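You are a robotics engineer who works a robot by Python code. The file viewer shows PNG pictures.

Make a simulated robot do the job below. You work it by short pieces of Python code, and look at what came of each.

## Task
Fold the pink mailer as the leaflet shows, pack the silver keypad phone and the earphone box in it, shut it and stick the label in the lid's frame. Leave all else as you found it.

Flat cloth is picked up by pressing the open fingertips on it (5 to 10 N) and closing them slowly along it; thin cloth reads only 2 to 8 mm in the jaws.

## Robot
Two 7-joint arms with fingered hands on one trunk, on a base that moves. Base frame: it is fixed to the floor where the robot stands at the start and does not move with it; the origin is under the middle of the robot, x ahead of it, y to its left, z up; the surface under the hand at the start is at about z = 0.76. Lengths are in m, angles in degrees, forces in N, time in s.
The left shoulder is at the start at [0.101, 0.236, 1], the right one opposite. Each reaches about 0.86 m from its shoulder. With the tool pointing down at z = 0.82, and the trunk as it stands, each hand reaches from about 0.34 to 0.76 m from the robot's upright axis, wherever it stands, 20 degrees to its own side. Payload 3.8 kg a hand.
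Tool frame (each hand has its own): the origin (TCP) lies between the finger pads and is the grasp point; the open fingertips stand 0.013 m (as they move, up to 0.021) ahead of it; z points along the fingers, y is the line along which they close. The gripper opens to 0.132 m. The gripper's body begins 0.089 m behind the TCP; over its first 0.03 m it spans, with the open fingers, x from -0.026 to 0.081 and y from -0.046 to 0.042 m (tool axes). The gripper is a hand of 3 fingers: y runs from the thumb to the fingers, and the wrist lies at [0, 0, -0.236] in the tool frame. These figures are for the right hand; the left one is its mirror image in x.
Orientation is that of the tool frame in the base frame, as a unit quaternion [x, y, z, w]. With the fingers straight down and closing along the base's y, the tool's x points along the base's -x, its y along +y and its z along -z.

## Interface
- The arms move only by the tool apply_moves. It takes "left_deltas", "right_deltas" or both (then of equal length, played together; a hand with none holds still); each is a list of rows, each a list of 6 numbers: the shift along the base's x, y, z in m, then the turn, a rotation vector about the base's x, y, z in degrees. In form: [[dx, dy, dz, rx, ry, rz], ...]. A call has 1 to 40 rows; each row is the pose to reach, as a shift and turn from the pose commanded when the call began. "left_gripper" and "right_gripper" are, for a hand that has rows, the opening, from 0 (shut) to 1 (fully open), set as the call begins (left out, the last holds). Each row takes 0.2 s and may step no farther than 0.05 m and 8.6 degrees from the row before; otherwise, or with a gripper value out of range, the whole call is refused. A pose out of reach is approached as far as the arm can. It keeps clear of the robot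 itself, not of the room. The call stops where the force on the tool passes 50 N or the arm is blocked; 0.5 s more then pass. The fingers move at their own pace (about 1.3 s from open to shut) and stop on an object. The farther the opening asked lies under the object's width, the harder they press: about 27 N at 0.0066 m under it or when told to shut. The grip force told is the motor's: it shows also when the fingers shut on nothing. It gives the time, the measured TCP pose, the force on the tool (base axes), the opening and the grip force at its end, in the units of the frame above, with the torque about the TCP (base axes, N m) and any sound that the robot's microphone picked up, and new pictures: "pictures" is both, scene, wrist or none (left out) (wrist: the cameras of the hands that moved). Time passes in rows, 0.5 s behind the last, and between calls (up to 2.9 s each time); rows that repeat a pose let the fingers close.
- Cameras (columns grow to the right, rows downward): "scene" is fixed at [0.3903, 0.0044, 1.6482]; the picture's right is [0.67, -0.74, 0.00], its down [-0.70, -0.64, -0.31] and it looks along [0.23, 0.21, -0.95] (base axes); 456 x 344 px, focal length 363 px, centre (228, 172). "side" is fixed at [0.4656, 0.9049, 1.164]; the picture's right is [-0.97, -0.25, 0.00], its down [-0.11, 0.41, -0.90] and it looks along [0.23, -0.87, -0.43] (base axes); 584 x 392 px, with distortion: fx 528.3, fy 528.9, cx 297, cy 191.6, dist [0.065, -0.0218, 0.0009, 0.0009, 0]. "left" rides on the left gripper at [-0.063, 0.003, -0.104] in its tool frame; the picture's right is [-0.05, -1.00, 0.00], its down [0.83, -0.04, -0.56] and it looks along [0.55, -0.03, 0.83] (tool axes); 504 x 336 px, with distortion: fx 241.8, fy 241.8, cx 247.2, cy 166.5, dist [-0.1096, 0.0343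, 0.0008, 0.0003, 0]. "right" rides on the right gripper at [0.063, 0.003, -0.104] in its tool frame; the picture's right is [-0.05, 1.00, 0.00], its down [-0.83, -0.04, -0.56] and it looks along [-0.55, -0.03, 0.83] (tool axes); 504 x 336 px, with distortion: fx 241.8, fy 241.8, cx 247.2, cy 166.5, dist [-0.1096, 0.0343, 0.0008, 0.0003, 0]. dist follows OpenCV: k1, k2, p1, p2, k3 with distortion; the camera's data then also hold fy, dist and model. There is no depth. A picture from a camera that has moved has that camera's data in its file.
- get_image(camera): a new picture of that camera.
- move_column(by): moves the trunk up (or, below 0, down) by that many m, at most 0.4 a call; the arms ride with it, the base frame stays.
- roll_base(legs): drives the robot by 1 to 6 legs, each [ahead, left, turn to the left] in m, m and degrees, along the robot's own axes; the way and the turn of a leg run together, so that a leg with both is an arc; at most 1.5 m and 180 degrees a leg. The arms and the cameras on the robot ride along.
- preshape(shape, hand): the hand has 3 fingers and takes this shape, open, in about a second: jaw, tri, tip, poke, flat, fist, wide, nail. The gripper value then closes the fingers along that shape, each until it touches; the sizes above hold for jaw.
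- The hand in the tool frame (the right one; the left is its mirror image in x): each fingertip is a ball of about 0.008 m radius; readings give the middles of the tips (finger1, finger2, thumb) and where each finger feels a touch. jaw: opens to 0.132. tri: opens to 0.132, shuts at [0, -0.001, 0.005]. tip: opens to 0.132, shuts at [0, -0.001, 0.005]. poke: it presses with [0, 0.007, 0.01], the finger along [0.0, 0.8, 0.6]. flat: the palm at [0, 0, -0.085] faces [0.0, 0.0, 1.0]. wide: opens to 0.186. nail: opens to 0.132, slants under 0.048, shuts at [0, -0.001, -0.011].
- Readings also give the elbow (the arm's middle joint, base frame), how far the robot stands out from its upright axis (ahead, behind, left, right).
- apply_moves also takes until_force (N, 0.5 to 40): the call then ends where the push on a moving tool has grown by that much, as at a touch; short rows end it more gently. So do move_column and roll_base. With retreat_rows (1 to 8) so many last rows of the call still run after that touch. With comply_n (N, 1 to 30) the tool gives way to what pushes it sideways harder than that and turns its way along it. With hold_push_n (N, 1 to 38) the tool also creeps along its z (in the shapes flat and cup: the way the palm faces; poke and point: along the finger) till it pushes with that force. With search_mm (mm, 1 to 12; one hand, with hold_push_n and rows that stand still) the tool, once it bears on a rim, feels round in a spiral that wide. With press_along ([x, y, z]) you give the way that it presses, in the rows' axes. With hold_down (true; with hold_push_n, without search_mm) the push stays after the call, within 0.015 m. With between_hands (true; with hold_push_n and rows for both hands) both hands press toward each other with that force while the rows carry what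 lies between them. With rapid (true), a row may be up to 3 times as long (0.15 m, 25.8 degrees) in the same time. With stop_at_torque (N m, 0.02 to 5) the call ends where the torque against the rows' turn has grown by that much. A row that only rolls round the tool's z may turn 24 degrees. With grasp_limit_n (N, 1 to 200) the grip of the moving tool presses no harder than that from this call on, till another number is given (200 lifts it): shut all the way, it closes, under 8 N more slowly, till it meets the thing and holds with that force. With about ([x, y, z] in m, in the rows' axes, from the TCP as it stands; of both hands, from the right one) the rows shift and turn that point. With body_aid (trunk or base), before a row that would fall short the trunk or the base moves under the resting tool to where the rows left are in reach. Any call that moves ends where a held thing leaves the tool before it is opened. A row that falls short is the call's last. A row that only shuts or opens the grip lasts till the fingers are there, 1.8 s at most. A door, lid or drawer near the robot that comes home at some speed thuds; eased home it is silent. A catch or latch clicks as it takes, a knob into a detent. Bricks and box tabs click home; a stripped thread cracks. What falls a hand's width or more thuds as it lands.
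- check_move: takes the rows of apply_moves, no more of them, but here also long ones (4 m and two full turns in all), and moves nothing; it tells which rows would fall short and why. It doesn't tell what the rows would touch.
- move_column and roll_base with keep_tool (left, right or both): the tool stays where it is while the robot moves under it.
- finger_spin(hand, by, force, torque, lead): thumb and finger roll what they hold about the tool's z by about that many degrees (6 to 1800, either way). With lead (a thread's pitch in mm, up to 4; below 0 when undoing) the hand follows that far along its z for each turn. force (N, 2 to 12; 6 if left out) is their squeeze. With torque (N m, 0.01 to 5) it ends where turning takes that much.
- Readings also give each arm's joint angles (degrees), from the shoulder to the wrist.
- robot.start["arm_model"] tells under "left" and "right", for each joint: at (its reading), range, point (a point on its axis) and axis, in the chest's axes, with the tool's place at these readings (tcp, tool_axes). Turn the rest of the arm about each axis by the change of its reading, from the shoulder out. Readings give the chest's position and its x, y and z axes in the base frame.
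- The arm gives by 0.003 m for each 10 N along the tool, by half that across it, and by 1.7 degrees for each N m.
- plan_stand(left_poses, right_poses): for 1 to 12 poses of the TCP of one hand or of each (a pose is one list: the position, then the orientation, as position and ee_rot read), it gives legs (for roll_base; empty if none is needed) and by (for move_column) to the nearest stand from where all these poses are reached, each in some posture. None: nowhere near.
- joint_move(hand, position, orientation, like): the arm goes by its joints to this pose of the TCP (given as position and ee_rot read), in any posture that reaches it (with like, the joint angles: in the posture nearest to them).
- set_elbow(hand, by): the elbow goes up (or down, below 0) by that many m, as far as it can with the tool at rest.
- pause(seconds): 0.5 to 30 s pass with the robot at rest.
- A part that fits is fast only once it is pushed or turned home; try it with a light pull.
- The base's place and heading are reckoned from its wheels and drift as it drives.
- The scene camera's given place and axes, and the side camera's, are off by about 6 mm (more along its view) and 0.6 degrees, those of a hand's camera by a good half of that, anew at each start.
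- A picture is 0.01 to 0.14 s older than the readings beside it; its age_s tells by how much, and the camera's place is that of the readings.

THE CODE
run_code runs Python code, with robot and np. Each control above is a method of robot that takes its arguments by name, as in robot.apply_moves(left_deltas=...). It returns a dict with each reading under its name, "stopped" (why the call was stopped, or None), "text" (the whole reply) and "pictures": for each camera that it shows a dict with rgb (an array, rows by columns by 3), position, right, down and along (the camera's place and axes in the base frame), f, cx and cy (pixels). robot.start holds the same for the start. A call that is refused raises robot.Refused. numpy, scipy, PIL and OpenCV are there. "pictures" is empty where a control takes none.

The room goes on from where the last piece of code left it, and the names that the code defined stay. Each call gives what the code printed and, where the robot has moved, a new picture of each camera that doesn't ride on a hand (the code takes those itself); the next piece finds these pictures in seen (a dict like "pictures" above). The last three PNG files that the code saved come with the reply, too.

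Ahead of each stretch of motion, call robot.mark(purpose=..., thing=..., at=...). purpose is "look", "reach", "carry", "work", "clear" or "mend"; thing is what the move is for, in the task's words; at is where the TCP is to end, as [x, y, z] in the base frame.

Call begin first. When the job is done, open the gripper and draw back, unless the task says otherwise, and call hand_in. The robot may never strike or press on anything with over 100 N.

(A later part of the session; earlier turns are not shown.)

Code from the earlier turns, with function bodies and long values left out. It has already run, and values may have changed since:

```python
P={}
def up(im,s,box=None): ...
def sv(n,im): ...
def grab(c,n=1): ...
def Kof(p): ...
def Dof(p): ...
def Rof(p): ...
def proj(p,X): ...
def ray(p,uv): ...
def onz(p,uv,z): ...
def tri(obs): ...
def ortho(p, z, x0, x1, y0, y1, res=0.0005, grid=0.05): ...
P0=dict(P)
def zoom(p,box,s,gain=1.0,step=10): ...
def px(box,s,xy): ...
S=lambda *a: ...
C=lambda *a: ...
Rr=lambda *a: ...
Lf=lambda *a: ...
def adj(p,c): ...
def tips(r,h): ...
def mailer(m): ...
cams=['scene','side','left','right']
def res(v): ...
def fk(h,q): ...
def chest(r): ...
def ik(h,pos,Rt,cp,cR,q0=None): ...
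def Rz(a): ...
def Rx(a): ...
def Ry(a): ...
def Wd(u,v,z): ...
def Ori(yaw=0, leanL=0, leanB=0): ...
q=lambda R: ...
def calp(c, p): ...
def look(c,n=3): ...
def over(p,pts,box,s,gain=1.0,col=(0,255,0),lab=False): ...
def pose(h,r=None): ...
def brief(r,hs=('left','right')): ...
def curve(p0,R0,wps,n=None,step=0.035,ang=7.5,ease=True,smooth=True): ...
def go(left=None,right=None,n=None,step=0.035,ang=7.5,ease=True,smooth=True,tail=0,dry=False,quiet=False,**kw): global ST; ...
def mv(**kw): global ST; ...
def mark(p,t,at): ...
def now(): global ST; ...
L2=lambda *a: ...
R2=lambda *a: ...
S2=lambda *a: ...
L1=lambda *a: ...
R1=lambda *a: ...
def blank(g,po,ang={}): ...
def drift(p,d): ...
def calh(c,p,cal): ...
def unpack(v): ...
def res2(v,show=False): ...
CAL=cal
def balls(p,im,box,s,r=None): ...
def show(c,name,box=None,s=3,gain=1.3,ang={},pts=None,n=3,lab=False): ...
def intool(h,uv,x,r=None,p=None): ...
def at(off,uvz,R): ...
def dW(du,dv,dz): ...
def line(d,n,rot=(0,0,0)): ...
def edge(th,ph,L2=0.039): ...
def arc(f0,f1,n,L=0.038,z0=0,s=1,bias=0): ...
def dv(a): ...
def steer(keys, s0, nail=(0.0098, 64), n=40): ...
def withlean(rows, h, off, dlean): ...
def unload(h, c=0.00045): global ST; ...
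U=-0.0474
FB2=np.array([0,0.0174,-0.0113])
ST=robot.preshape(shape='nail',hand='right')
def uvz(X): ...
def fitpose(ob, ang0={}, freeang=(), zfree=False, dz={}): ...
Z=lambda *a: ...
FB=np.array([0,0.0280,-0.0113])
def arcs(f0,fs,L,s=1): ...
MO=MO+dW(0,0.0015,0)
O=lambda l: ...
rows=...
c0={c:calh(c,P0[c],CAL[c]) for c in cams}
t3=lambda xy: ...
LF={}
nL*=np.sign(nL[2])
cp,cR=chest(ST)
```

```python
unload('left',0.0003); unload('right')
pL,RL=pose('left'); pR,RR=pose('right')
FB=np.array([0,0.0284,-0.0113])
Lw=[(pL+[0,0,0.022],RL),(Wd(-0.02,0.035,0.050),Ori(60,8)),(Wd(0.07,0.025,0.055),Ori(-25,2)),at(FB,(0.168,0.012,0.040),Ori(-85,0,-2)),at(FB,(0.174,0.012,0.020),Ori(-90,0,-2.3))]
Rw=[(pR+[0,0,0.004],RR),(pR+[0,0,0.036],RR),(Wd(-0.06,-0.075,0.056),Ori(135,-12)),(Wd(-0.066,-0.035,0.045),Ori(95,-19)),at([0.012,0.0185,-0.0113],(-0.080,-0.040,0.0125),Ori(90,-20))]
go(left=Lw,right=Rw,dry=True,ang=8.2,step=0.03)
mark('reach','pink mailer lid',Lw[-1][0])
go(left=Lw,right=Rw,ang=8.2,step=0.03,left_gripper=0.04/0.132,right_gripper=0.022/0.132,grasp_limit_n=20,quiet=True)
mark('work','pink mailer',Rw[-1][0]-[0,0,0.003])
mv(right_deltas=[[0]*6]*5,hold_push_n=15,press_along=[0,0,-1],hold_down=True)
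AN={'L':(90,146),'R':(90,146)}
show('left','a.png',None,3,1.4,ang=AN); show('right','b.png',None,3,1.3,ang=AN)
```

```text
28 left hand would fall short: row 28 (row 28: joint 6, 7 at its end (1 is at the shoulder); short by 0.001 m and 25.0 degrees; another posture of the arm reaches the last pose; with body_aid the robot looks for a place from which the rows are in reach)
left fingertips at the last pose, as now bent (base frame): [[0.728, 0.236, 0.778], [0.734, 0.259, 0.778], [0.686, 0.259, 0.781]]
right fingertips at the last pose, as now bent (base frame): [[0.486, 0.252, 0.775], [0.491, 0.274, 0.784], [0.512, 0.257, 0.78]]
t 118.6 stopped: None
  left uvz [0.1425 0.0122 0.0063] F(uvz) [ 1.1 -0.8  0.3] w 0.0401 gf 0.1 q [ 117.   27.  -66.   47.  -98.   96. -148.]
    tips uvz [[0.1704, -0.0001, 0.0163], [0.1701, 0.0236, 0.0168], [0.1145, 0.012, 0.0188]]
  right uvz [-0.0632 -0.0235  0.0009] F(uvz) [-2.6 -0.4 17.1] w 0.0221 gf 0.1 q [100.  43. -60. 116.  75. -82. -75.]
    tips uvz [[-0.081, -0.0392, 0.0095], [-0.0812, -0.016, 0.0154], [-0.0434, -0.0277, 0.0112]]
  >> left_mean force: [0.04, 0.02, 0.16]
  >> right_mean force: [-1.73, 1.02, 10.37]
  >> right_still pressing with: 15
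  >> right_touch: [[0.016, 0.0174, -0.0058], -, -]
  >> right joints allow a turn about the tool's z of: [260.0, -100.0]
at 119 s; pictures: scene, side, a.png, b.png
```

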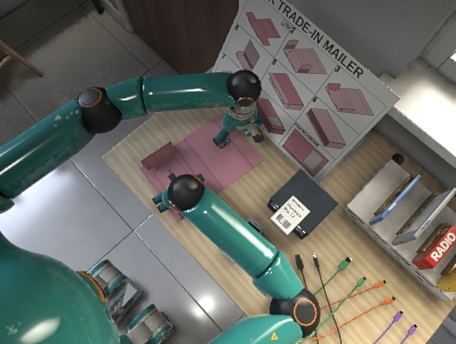

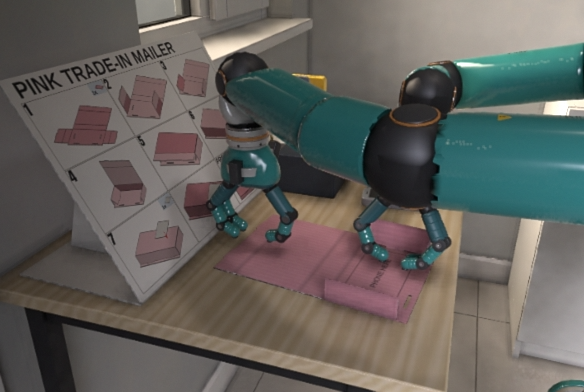

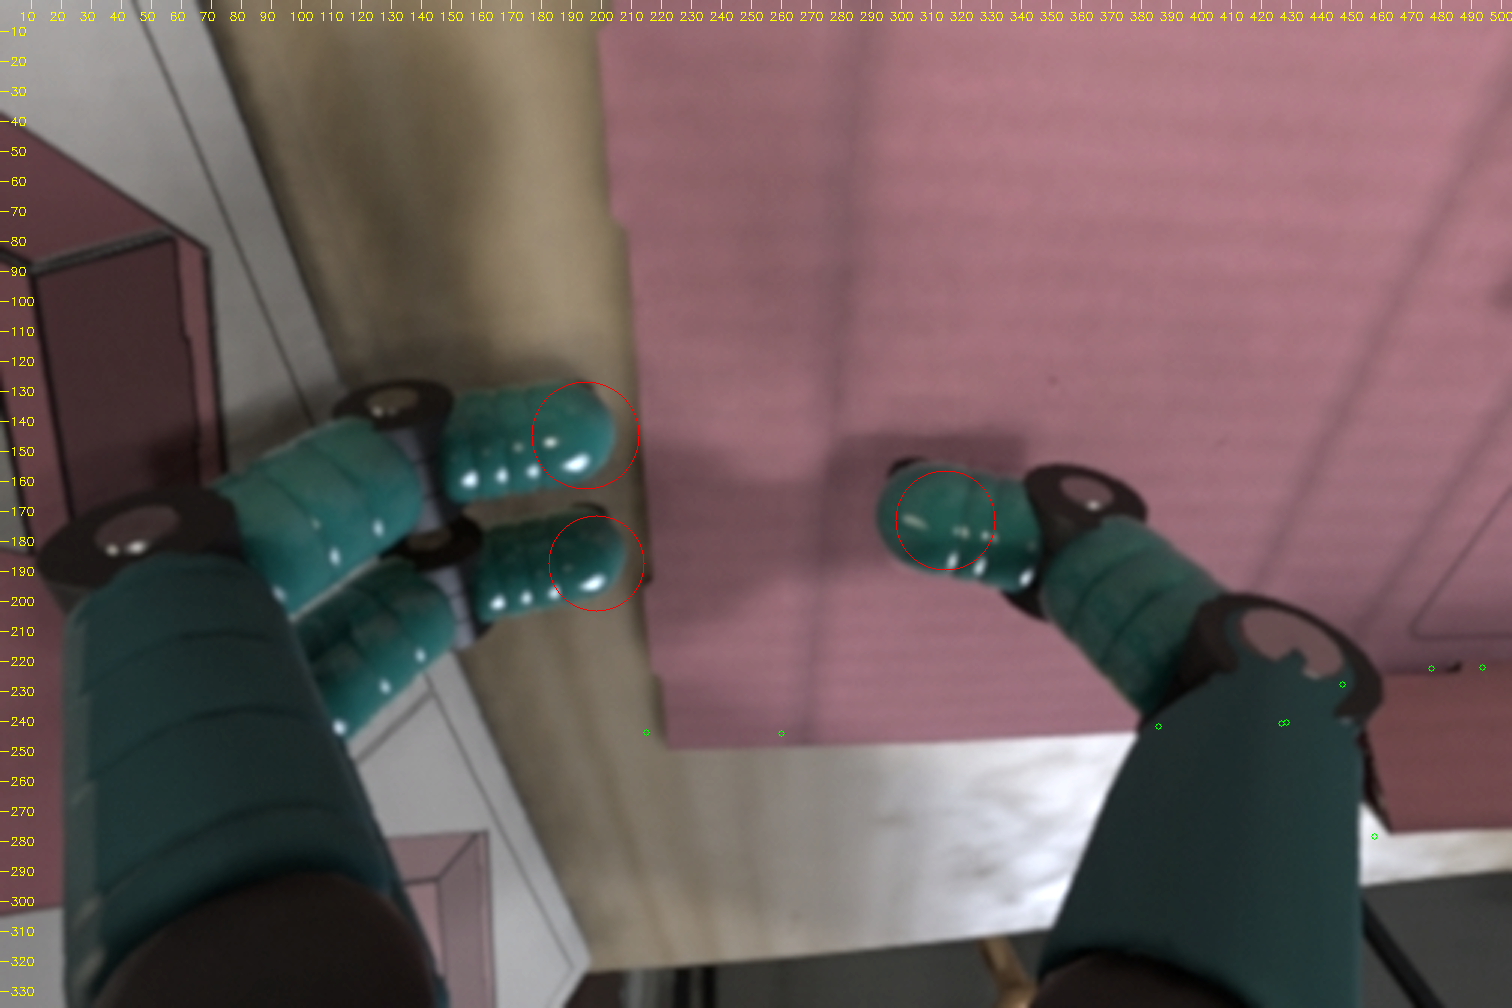

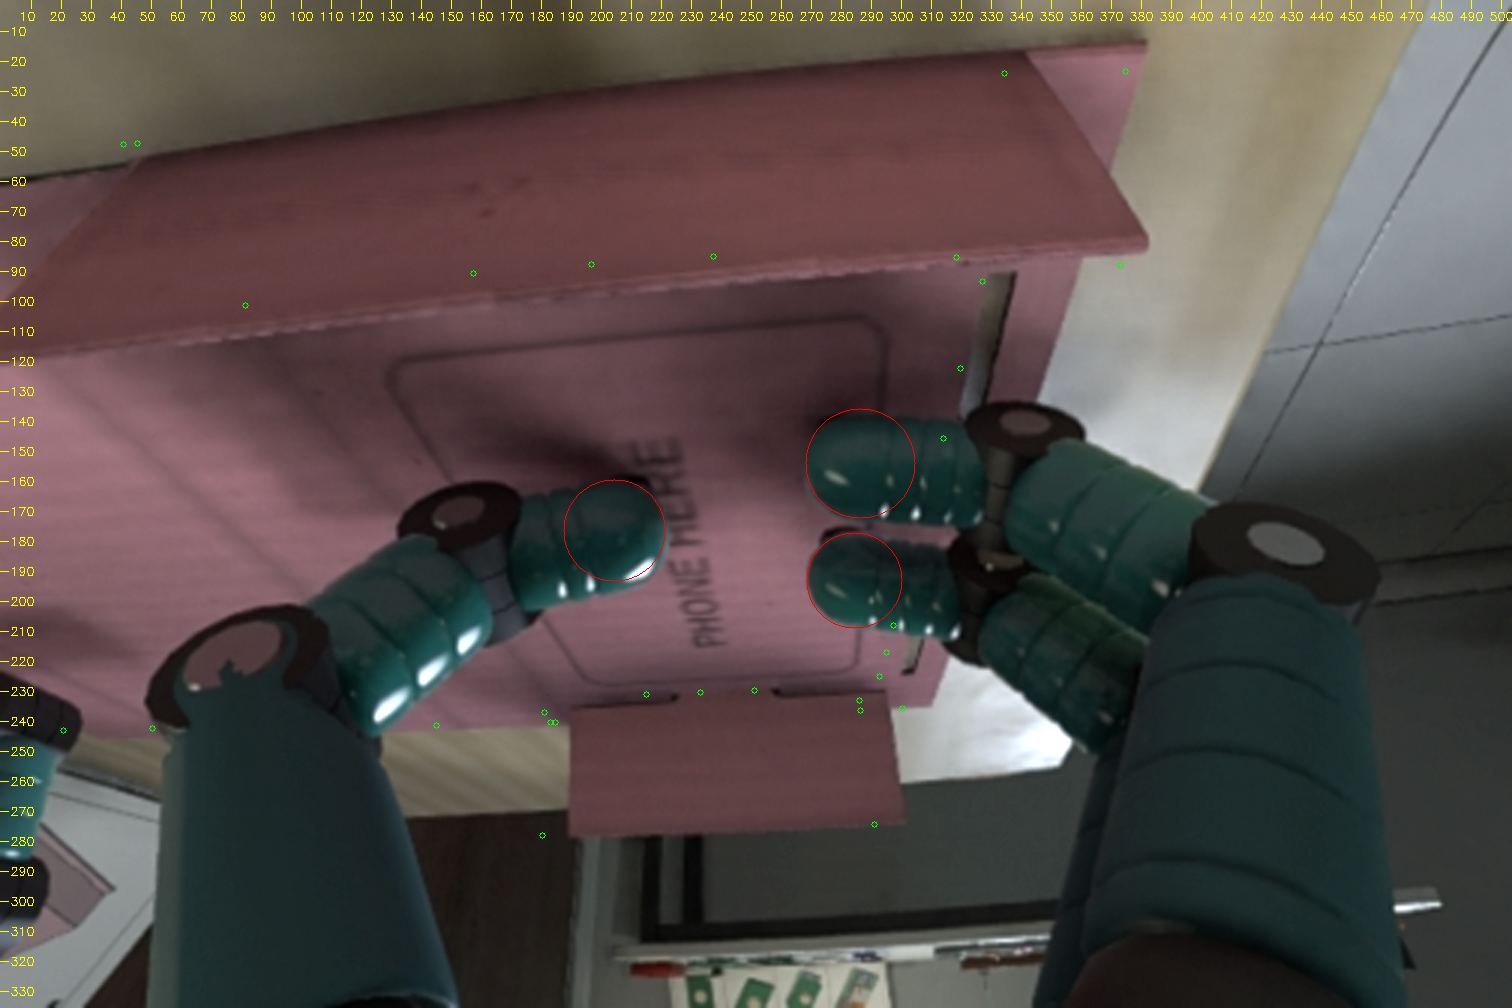

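```python
P['side']=look('side',4)
x=fitpose([(P['left'],{'FL':R2(668,751),'c3L':R2(808,746)}),(P['right'],{'BR':R2(1146,41),'RbF':R2(1025,50),'BL':R2(934,706),'RbB':R2(140,160),'sFRo':R2(1000,272),'sFLo':R2(909,675),'sLb':R2(672,697),'sLf':R2(779,691)})],AN)
MO[:2]=x[:2]; MY=x[3]; brief(ST)
show('left','a.png',(100,30,400,280),4,1.4,ang=AN); show('side','b.png',(190,150,450,340),6,1.5,ang=AN)
print('edge seen by left cam',uvz(onz(P['left'],[R2(627,229),R2(652,580),R2(668,751)],MO[2])))
```

```text
shift uvz [[-0.0041  0.001   0.    ]] dyaw 2.04 {'L': [90, 146], 'R': [90, 146]} rms 1.63
t 118.6 stopped: None
  left uvz [0.1469 0.006  0.0063] F(uvz) [ 1.1 -0.8  0.3] w 0.0401 gf 0.1 q [ 117.   27.  -66.   47.  -98.   96. -148.]
    tips uvz [[0.1743, -0.0074, 0.0163], [0.1749, 0.0163, 0.0168], [0.1188, 0.0068, 0.0188]]
  right uvz [-0.0599 -0.0224  0.0009] F(uvz) [-2.6 -0.3 17.1] w 0.0221 gf 0.1 q [100.  43. -60. 116.  75. -82. -75.]
    tips uvz [[-0.0783, -0.0375, 0.0095], [-0.0777, -0.0143, 0.0154], [-0.0403, -0.0273, 0.0112]]
  >> left_mean force: [0.04, 0.02, 0.16]
  >> right_mean force: [-1.73, 1.02, 10.37]
  >> right_still pressing with: 15
  >> right_touch: [[0.016, 0.0174, -0.0058], -, -]
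  >> right joints allow a turn about the tool's z of: [260.0, -100.0]
edge seen by left cam [[ 0.1681 -0.0332  0.    ]
 [ 0.1679  0.0343  0.    ]
 [ 0.1673  0.089   0.    ]]
at 119 s; pictures: a.png, b.png
```

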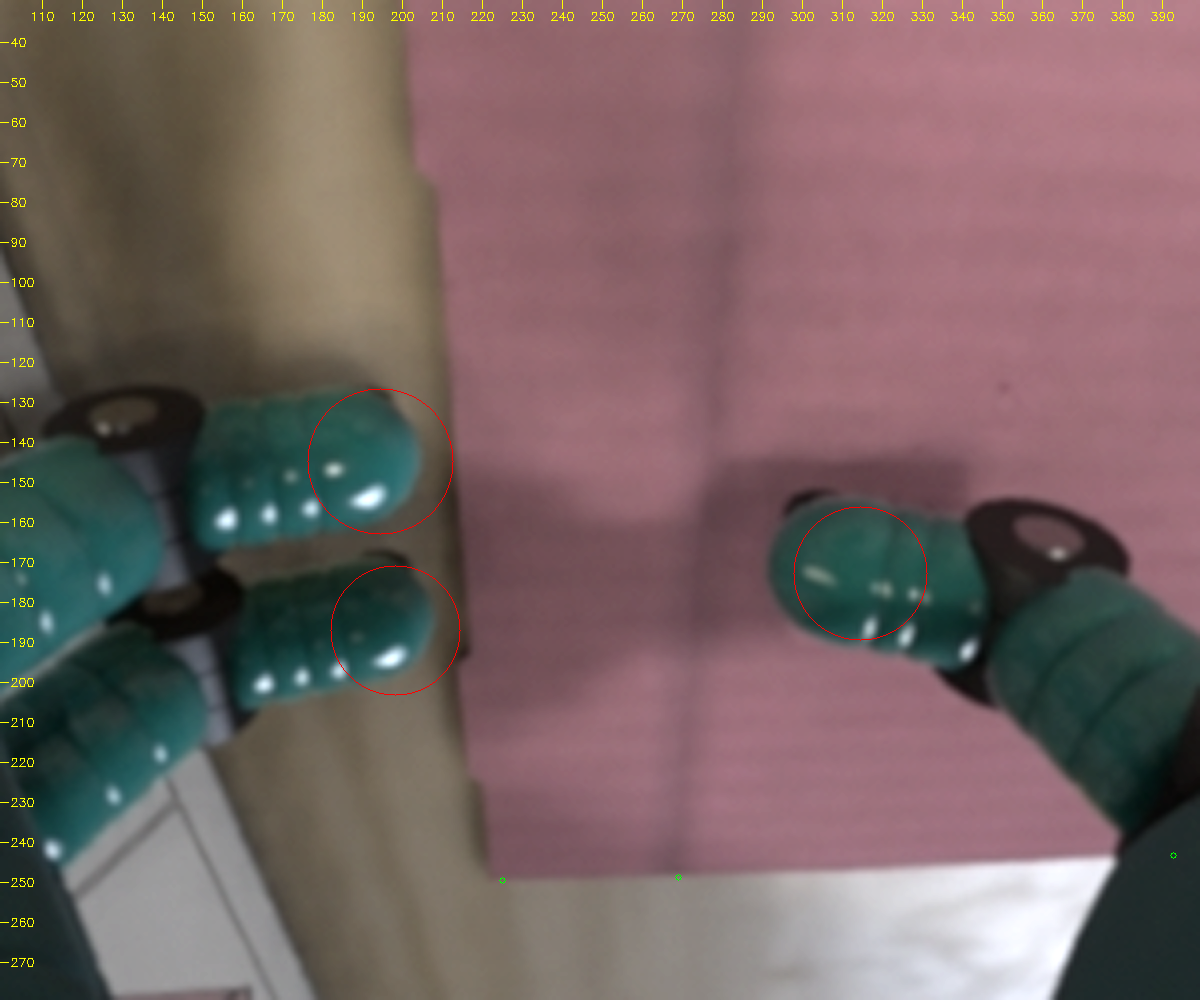

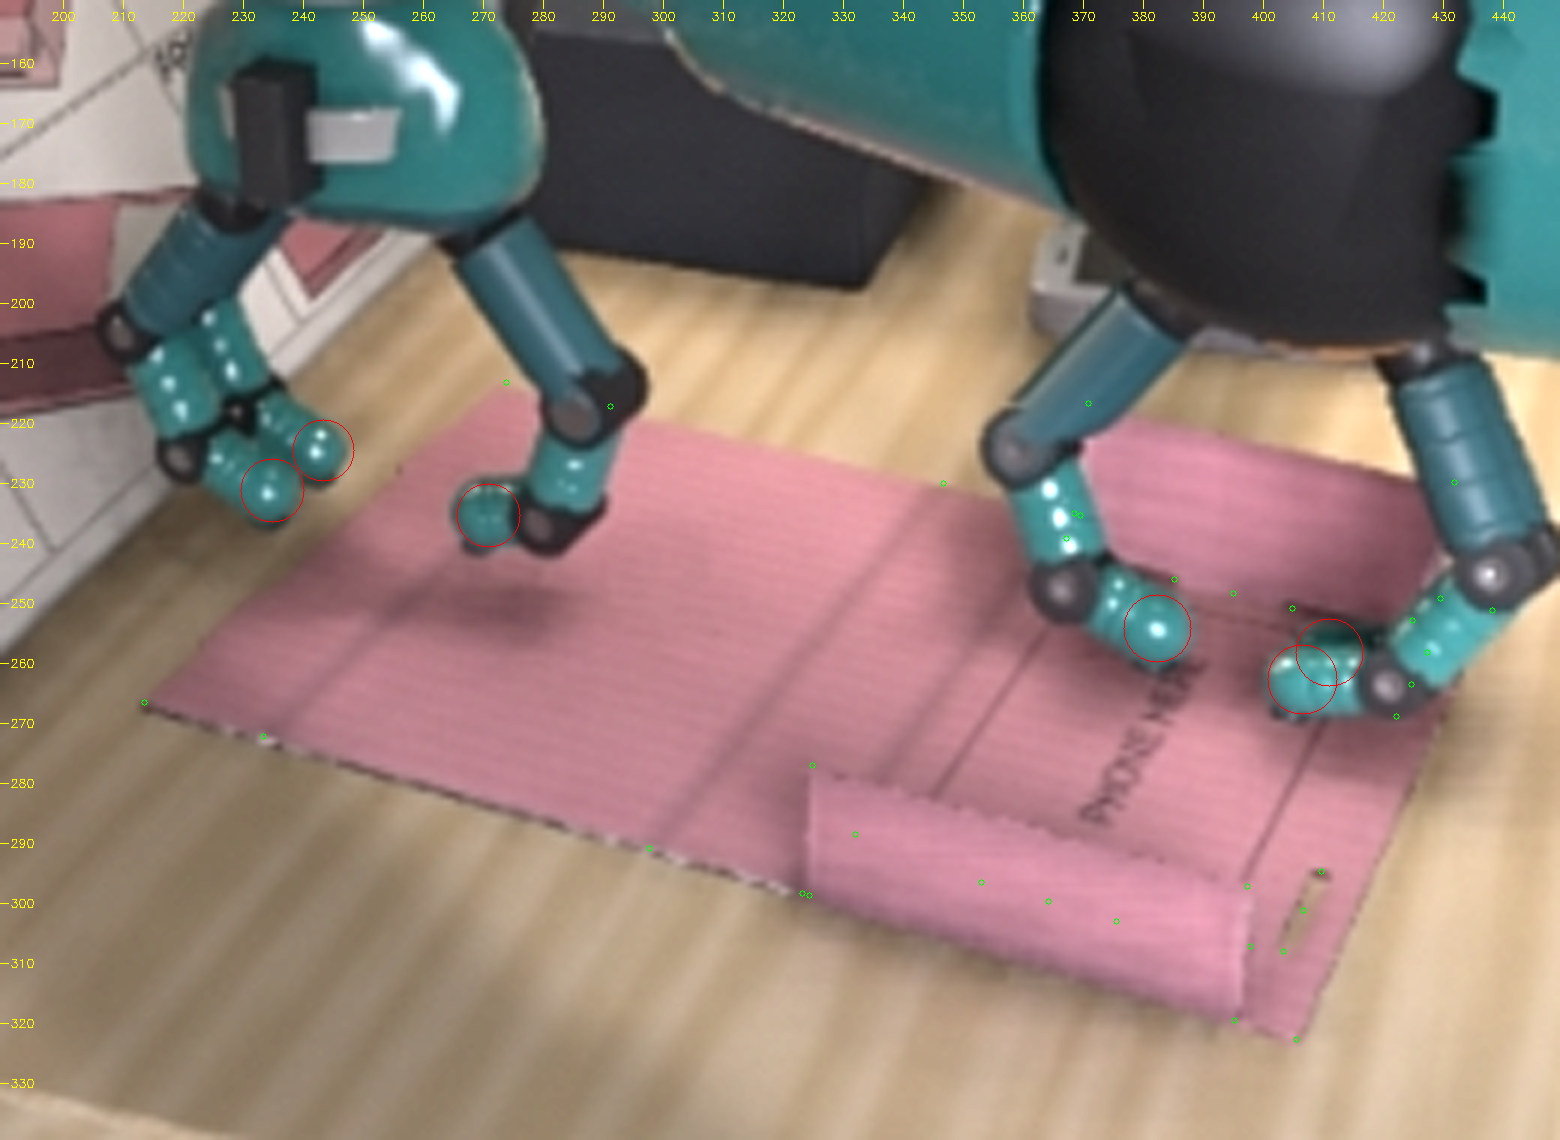

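```python
Lw=[at(FB,(0.175,0.004,0.0085),Ori(-90,0,-2.2))]
mark('work','pink mailer front flap',Wd(0.135,0.004,0.008))
go(left=Lw,n=3,quiet=True)
r=mv(left_deltas=[[0]*6]*2+line(dW(-0.0072,0,0),4),hold_push_n=2,press_along=[0,0,-1])
show('left','a.png',(100,30,400,280),4,1.4,ang=AN)
```

```text
t 121.4 stopped: None
  left uvz [ 0.1405  0.0041 -0.0031] F(uvz) [ 2.2 -0.1  3.5] w 0.0412 gf 0.0 q [ 115.   28.  -66.   51.  -98.   95. -144.]
    tips uvz [[0.1702, -0.0082, 0.0066], [0.1698, 0.0169, 0.0071], [0.1125, 0.004, 0.0093]]
  right uvz [-0.0569 -0.0238  0.003 ] F(uvz) [ 1.6 -2.1 14.3] w 0.0213 gf 0.0 q [100.  43. -59. 116.  75. -83. -75.]
    tips uvz [[-0.0764, -0.0375, 0.0096], [-0.0747, -0.0157, 0.0175], [-0.0373, -0.0287, 0.0133]]
  >> left_touch: [[-0.0123, 0.0252, -0.0043], [0.011, 0.0243, -0.0037], -]
  >> right_still pressing with: 15
  >> right_touch: [[0.0161, 0.0138, -0.0031], -, -]
  >> left joints allow a turn about the tool's z of: [20.0, -320.0]
at 121 s; pictures: scene, side, a.png
```

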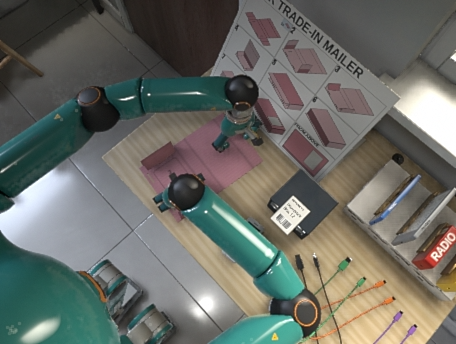

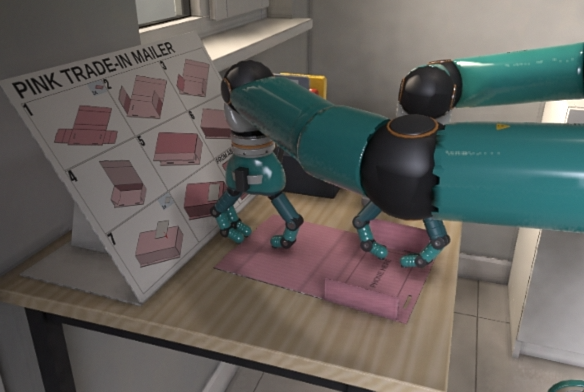

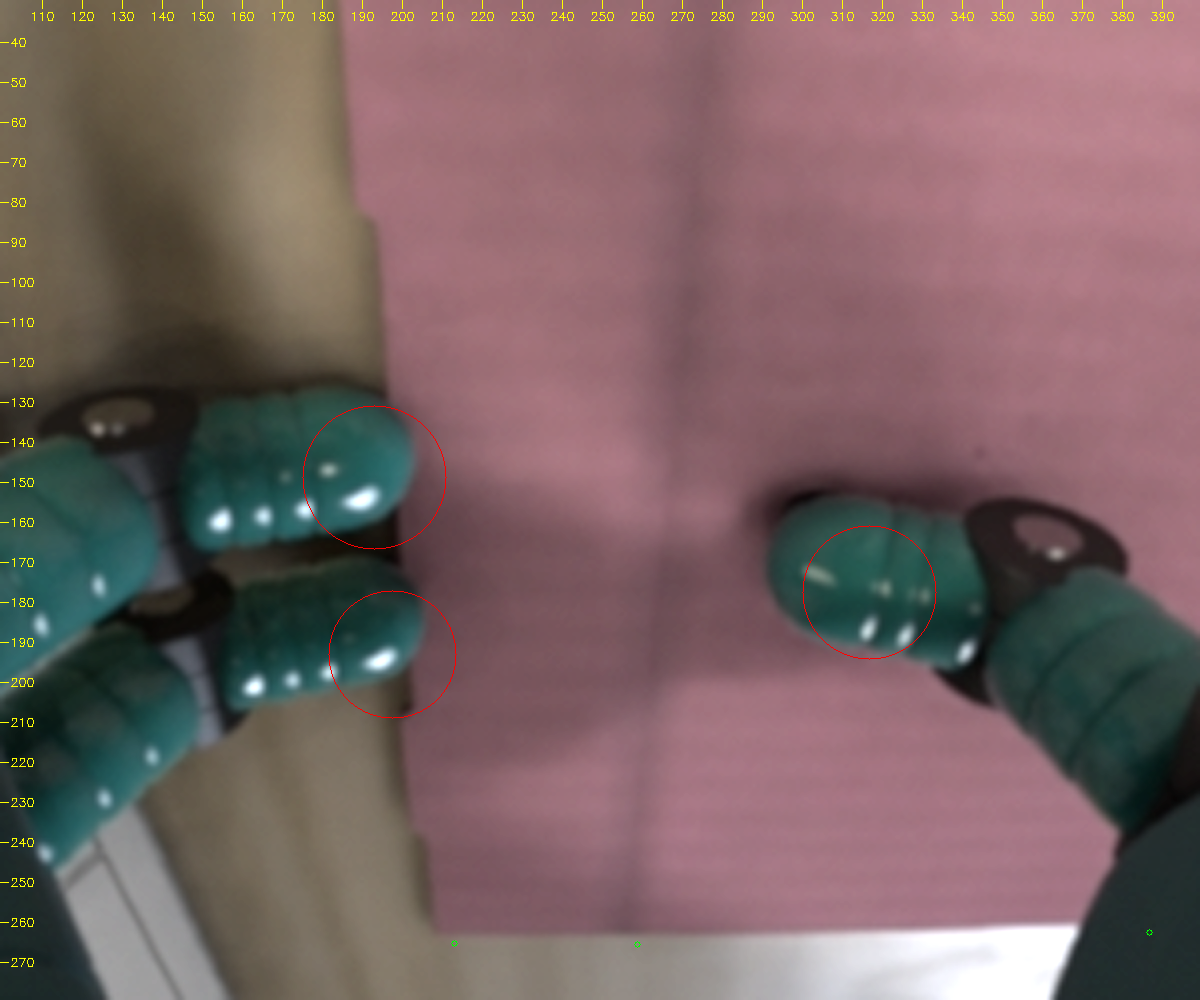

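```python
rows=[[float(x) for x in dW(-v,0,z)]+[0,0,0] for v,z in [(0.001,0),(0.0016,0.0005),(0.0017,0.0015),(0.0018,0.003),(0.002,0.005),(0.0025,0.008),(0.0032,0.011)]]
mv(left_deltas=rows+[rows[-1]]*2)
show('left','a.png',(100,30,400,280),4,1.4,ang=AN); show('side','b.png',(190,150,450,340),6,1.5,ang=AN)
```

```text
t 123.5 stopped: None
  left uvz [0.1376 0.0048 0.0077] F(uvz) [6.2 1.6 0.5] w 0.0406 gf 0.0 q [ 116.   30.  -66.   53.  -98.   96. -143.]
    tips uvz [[0.1673, -0.0074, 0.0174], [0.1661, 0.0165, 0.0173], [0.1096, 0.0045, 0.0201]]
  right uvz [-0.0589 -0.0238  0.0033] F(uvz) [-0.4 -1.5 16.1] w 0.0225 gf 0.0 q [100.  43. -59. 116.  76. -83. -75.]
    tips uvz [[-0.0807, -0.0386, 0.0093], [-0.0766, -0.0157, 0.0178], [-0.0392, -0.0286, 0.0136]]
  >> left_mean force: [5.63, 0.17, -0.01]
  >> left_touch: [[-0.014, 0.0241, -0.0018], [0.0082, 0.0239, -0.0029], -]
  >> right_mean force: [-1.44, -1.58, 16.2]
  >> right_still pressing with: 15
  >> right_touch: [[0.0161, 0.0159, -0.0027], -, -]
  >> left joints allow a turn about the tool's z of: [20.0, -320.0]
at 124 s; pictures: scene, side, a.png, b.png
```

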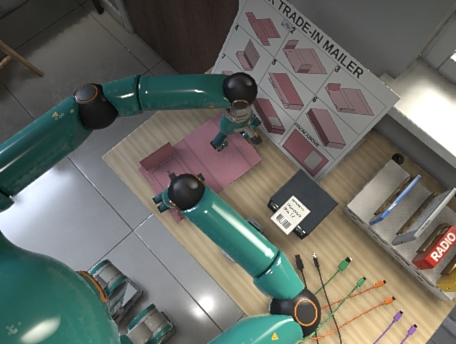

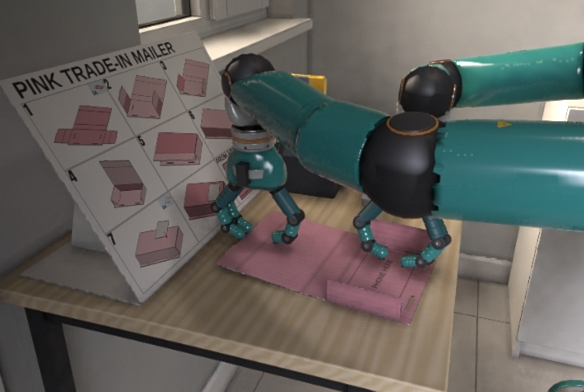

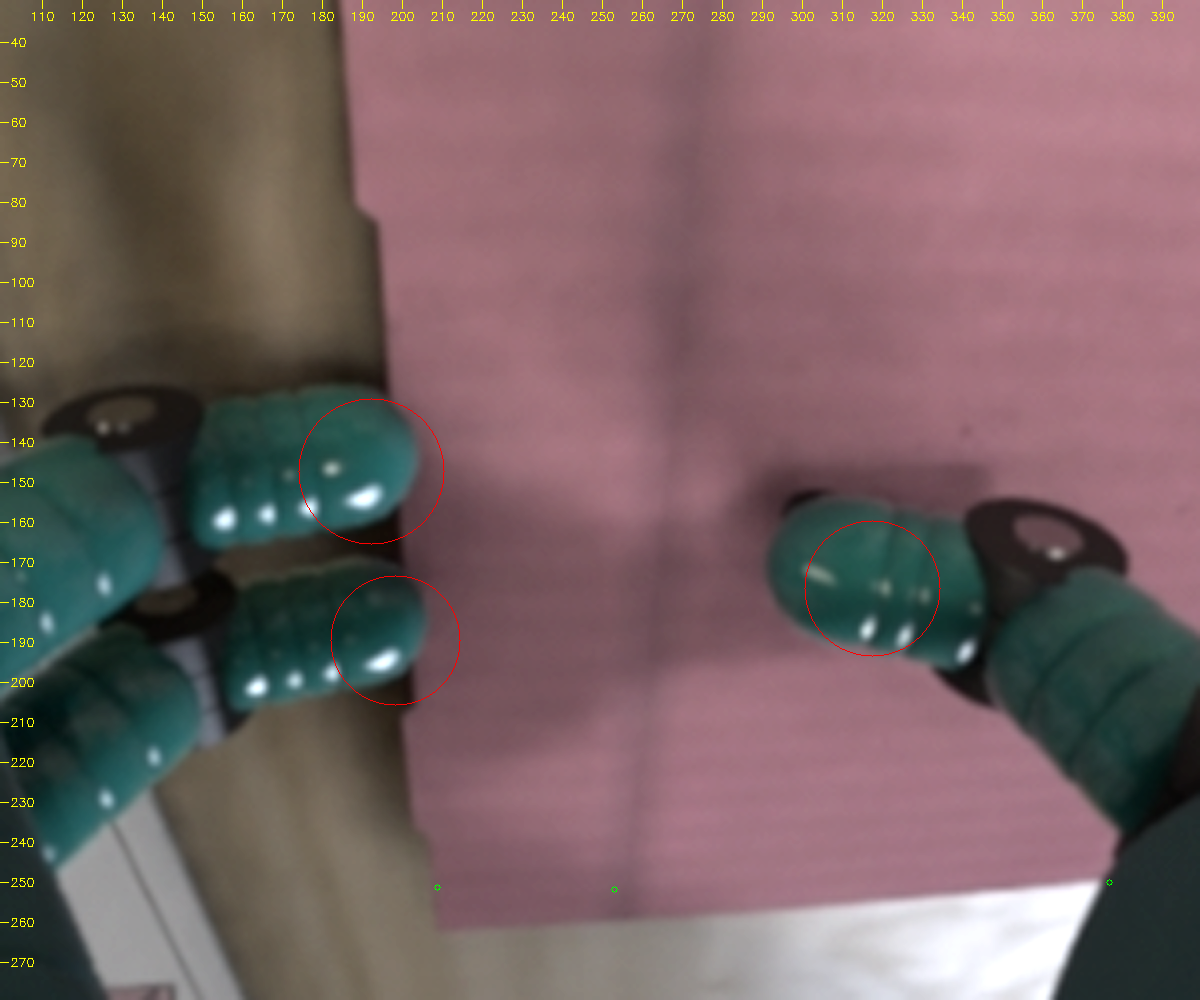

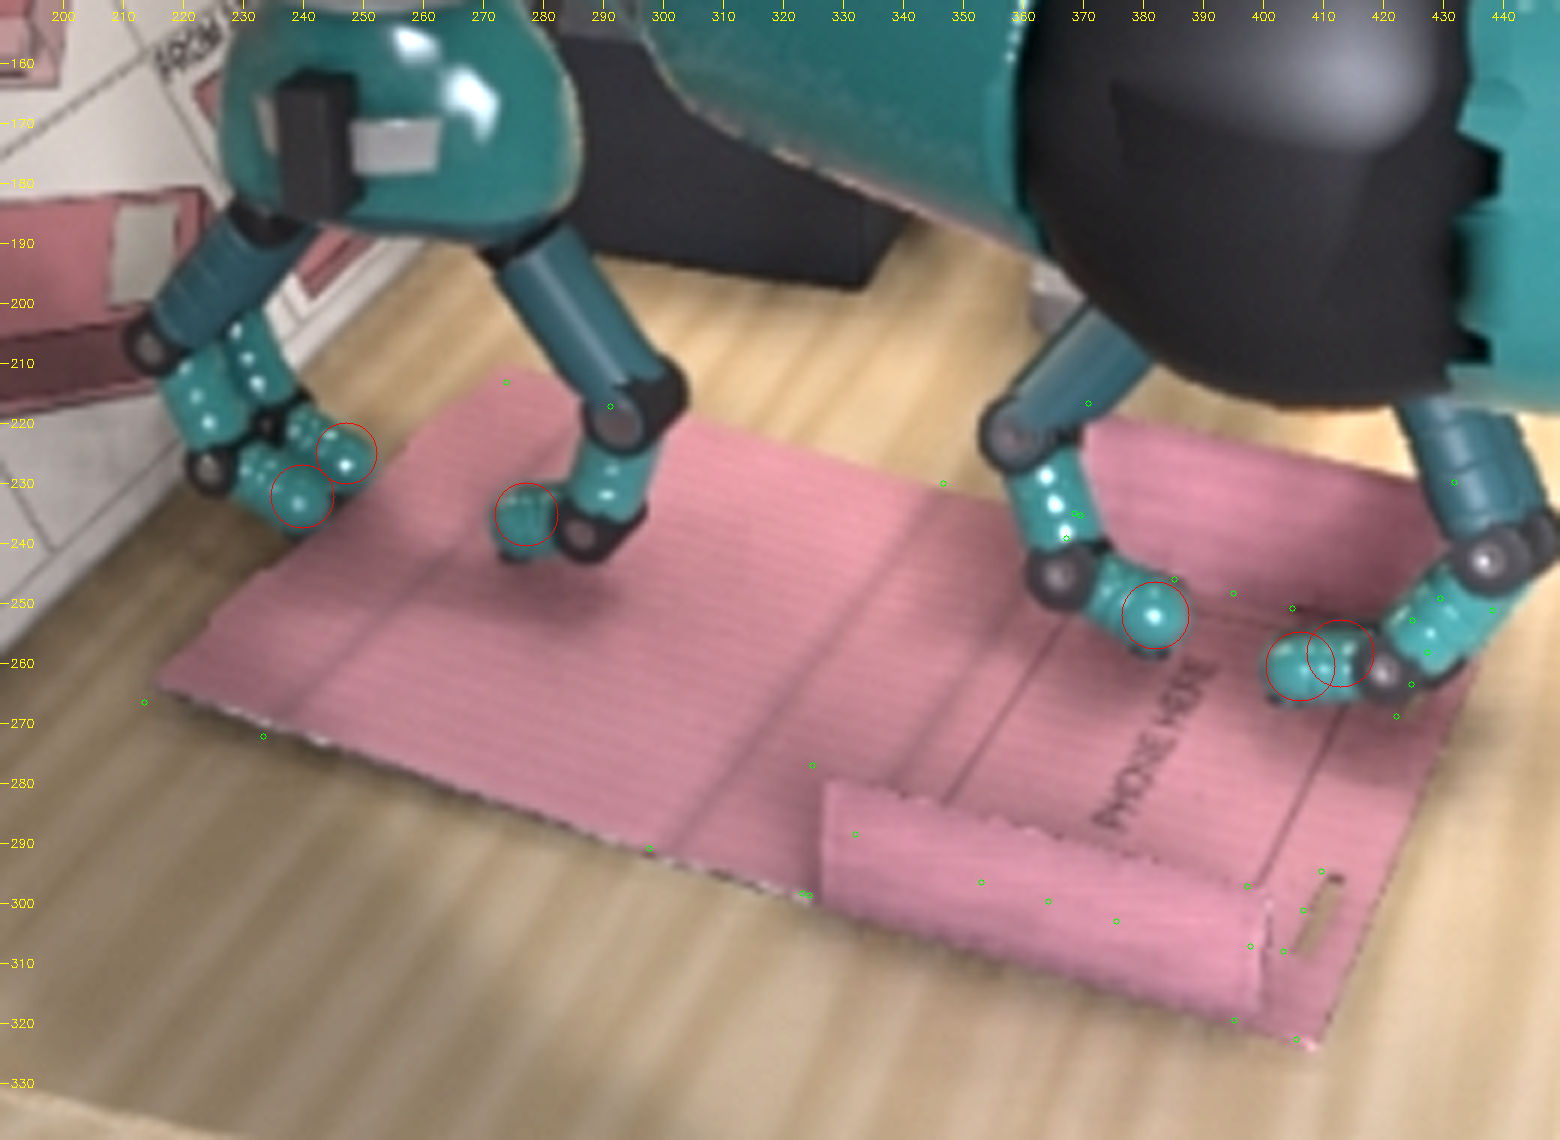

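```python
def uarc(f0,fs,L):
    a=np.radians(f0); return [[float(x) for x in dW(L*(np.cos(f)-np.cos(a)),0,L*(np.sin(f)-np.sin(a)))]+[0,0,0] for f in np.radians(fs)]
rows=uarc(4.3,[5.5,7,9,11.5,14,16.5,19,21.5,24,26],0.127)
mark('work','pink mailer lid',pose('left')[0]+rows[-1][:3])
r=mv(left_deltas=rows,hold_push_n=4.5,press_along=[float(x) for x in dW(-np.cos(np.radians(15)),0,-np.sin(np.radians(15)))])
show('left','a.png',(100,30,400,280),4,1.4,ang=AN); show('side','b.png',(190,150,450,340),6,1.5,ang=dict(AN,B=(0,26,0)))
```

```text
t 126.0 stopped: None
  left uvz [0.1268 0.0042 0.0536] F(uvz) [4.6 0.5 3. ] w 0.0393 gf 0.0 q [ 119.   32.  -64.   57.  -95.  100. -140.]
    tips uvz [[0.1545, -0.0077, 0.0628], [0.1541, 0.016, 0.0636], [0.0988, 0.004, 0.066]]
  right uvz [-0.0602 -0.0238  0.004 ] F(uvz) [-2.9 -1.2 16.2] w 0.022 gf 0.0 q [100.  43. -59. 116.  76. -83. -75.]
    tips uvz [[-0.0804, -0.038, 0.01], [-0.0779, -0.0157, 0.0185], [-0.0405, -0.0286, 0.0143]]
  >> left_touch: [[-0.0147, 0.023, -0.003], [0.0074, 0.0225, -0.003], -]
  >> right_still pressing with: 15
  >> right_touch: [[0.0159, 0.0148, -0.0032], -, -]
  >> left joints allow a turn about the tool's z of: [30.0, -310.0]
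at 126 s; pictures: scene, side, a.png, b.png
```

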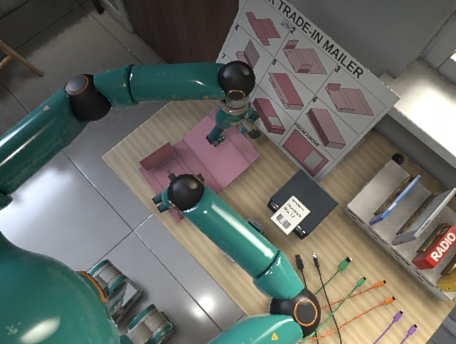

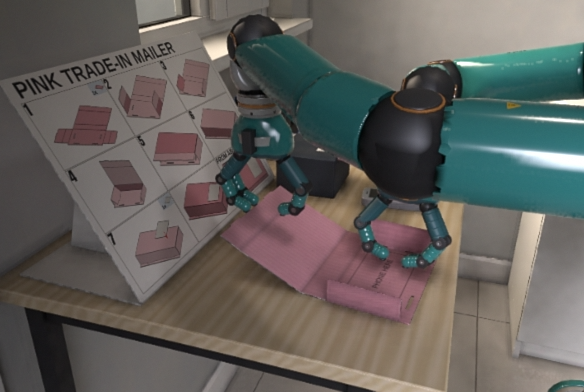

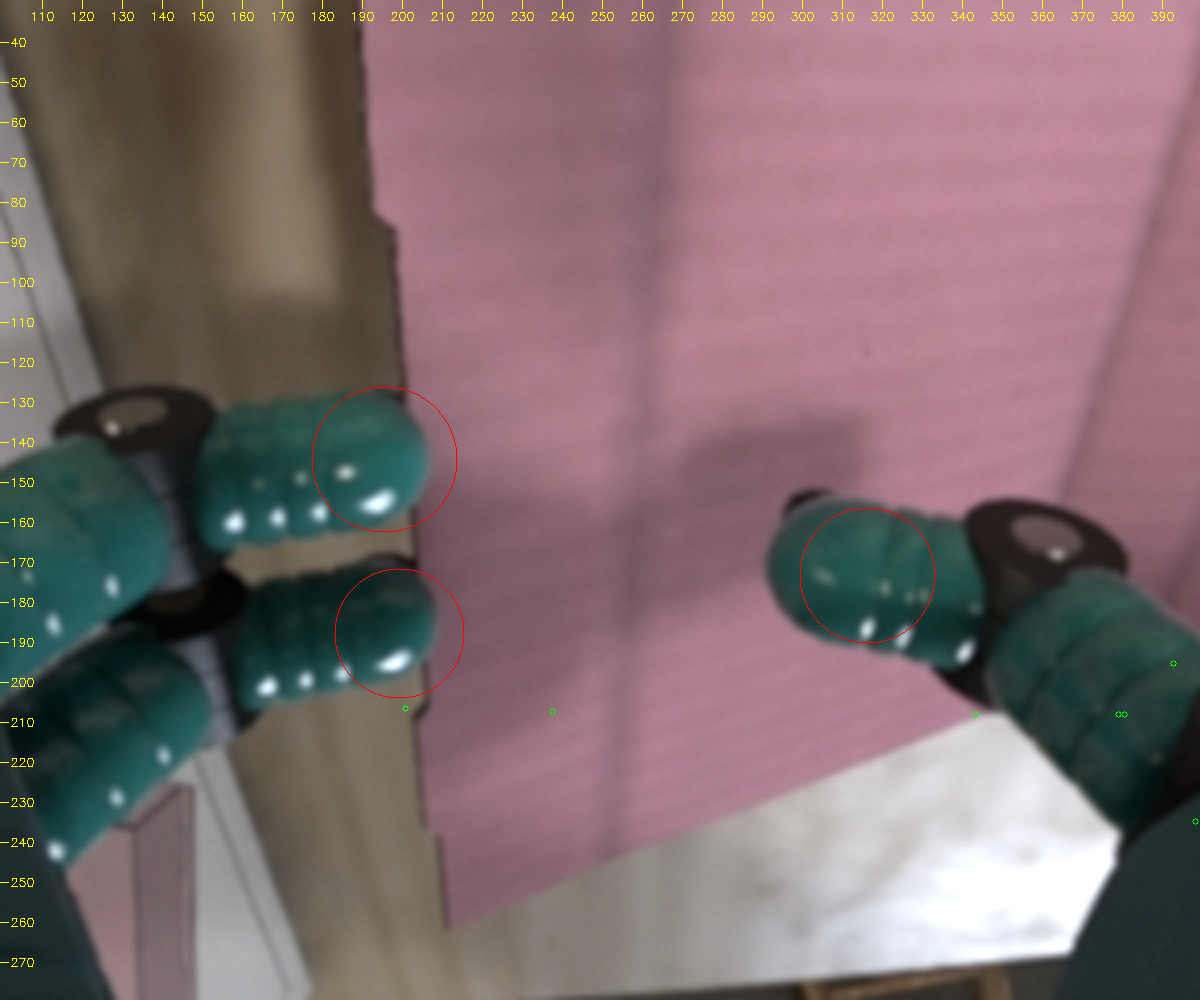

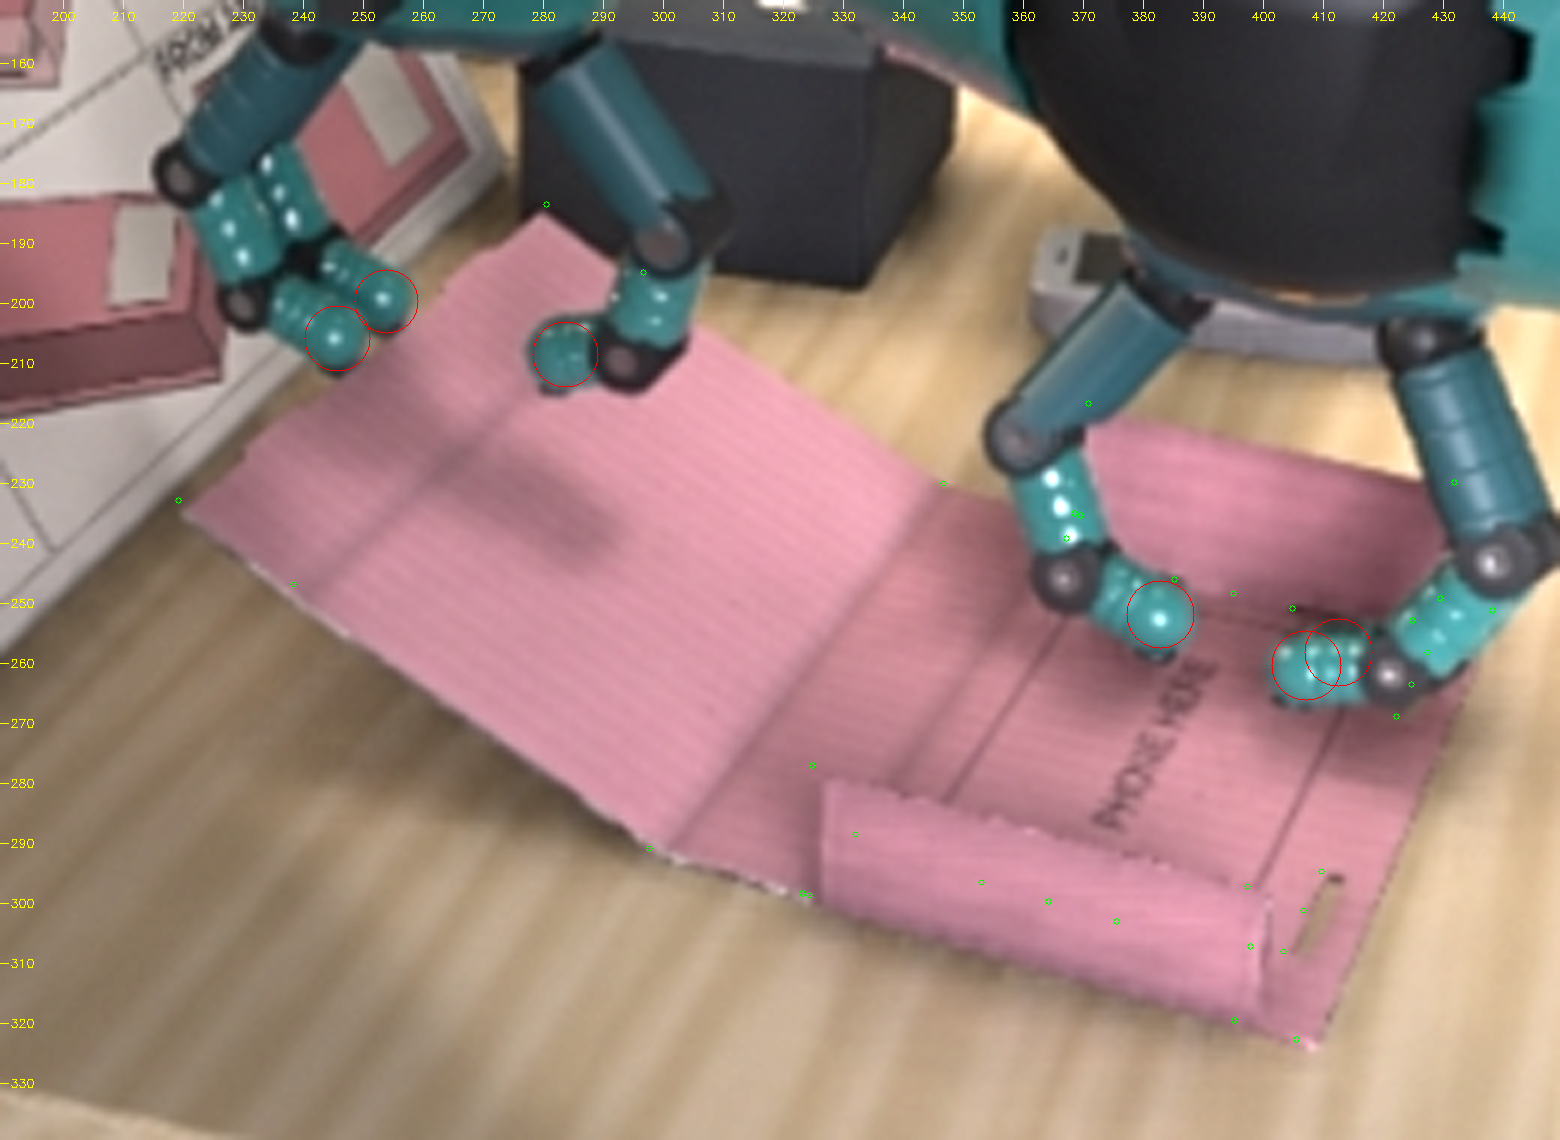

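```python
rows=uarc(25.5,[27.5,30.5,33.5,36.5,39.5,42.5,45.5,48.5,51,52.5],0.127)
mark('work','pink mailer lid',pose('left')[0]+rows[-1][:3])
r=mv(left_deltas=rows,hold_push_n=4.5,press_along=[float(x) for x in dW(-np.cos(np.radians(38)),0,-np.sin(np.radians(38)))])
show('side','a.png',(190,130,450,340),5,1.5,ang=dict(AN,B=(0,52,0)))
unload('left')
b=uvz(tips(ST,'left')[:2].mean(0))[0]; print(b)
Lw=[at(FB,(b[0]+0.008,0.006,b[2]+0.005),Ori(-90,0,-2)),at(FB,(0.160,0.02,0.090),Ori(-90,0,-2)),at(FB,(0.176,0.03,0.060),Ori(-88,0,-2))]
mark('reach','pink mailer lid',Lw[-1][0])
go(left=Lw,dry=True,step=0.02)
```

```text
t 128.4 stopped: None
  left uvz [0.0854 0.0029 0.0983] F(uvz) [0.1 0.4 0. ] w 0.0399 gf 0.1 q [ 120.   38.  -61.   71.  -91.  105. -132.]
    tips uvz [[0.1137, -0.009, 0.1086], [0.1138, 0.0155, 0.1087], [0.0574, 0.0027, 0.1108]]
  right uvz [-0.0581 -0.023   0.0043] F(uvz) [-1.8 -1.7 14.6] w 0.0215 gf 0.0 q [100.  43. -59. 116.  76. -83. -75.]
    tips uvz [[-0.0775, -0.0373, 0.0102], [-0.0758, -0.0149, 0.0188], [-0.0384, -0.0278, 0.0146]]
  >> right_still pressing with: 15
  >> right_touch: [[0.0153, 0.0139, -0.0026], -, -]
  >> left joints allow a turn about the tool's z of: [40.0, -300.0]
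[0.1137 0.0031 0.1086]
7 every row is in reach
left fingertips at the last pose, as now bent (base frame): [[0.739, 0.261, 0.82], [0.743, 0.284, 0.82], [0.685, 0.282, 0.823]]
at 128 s; pictures: scene, side, a.png
```

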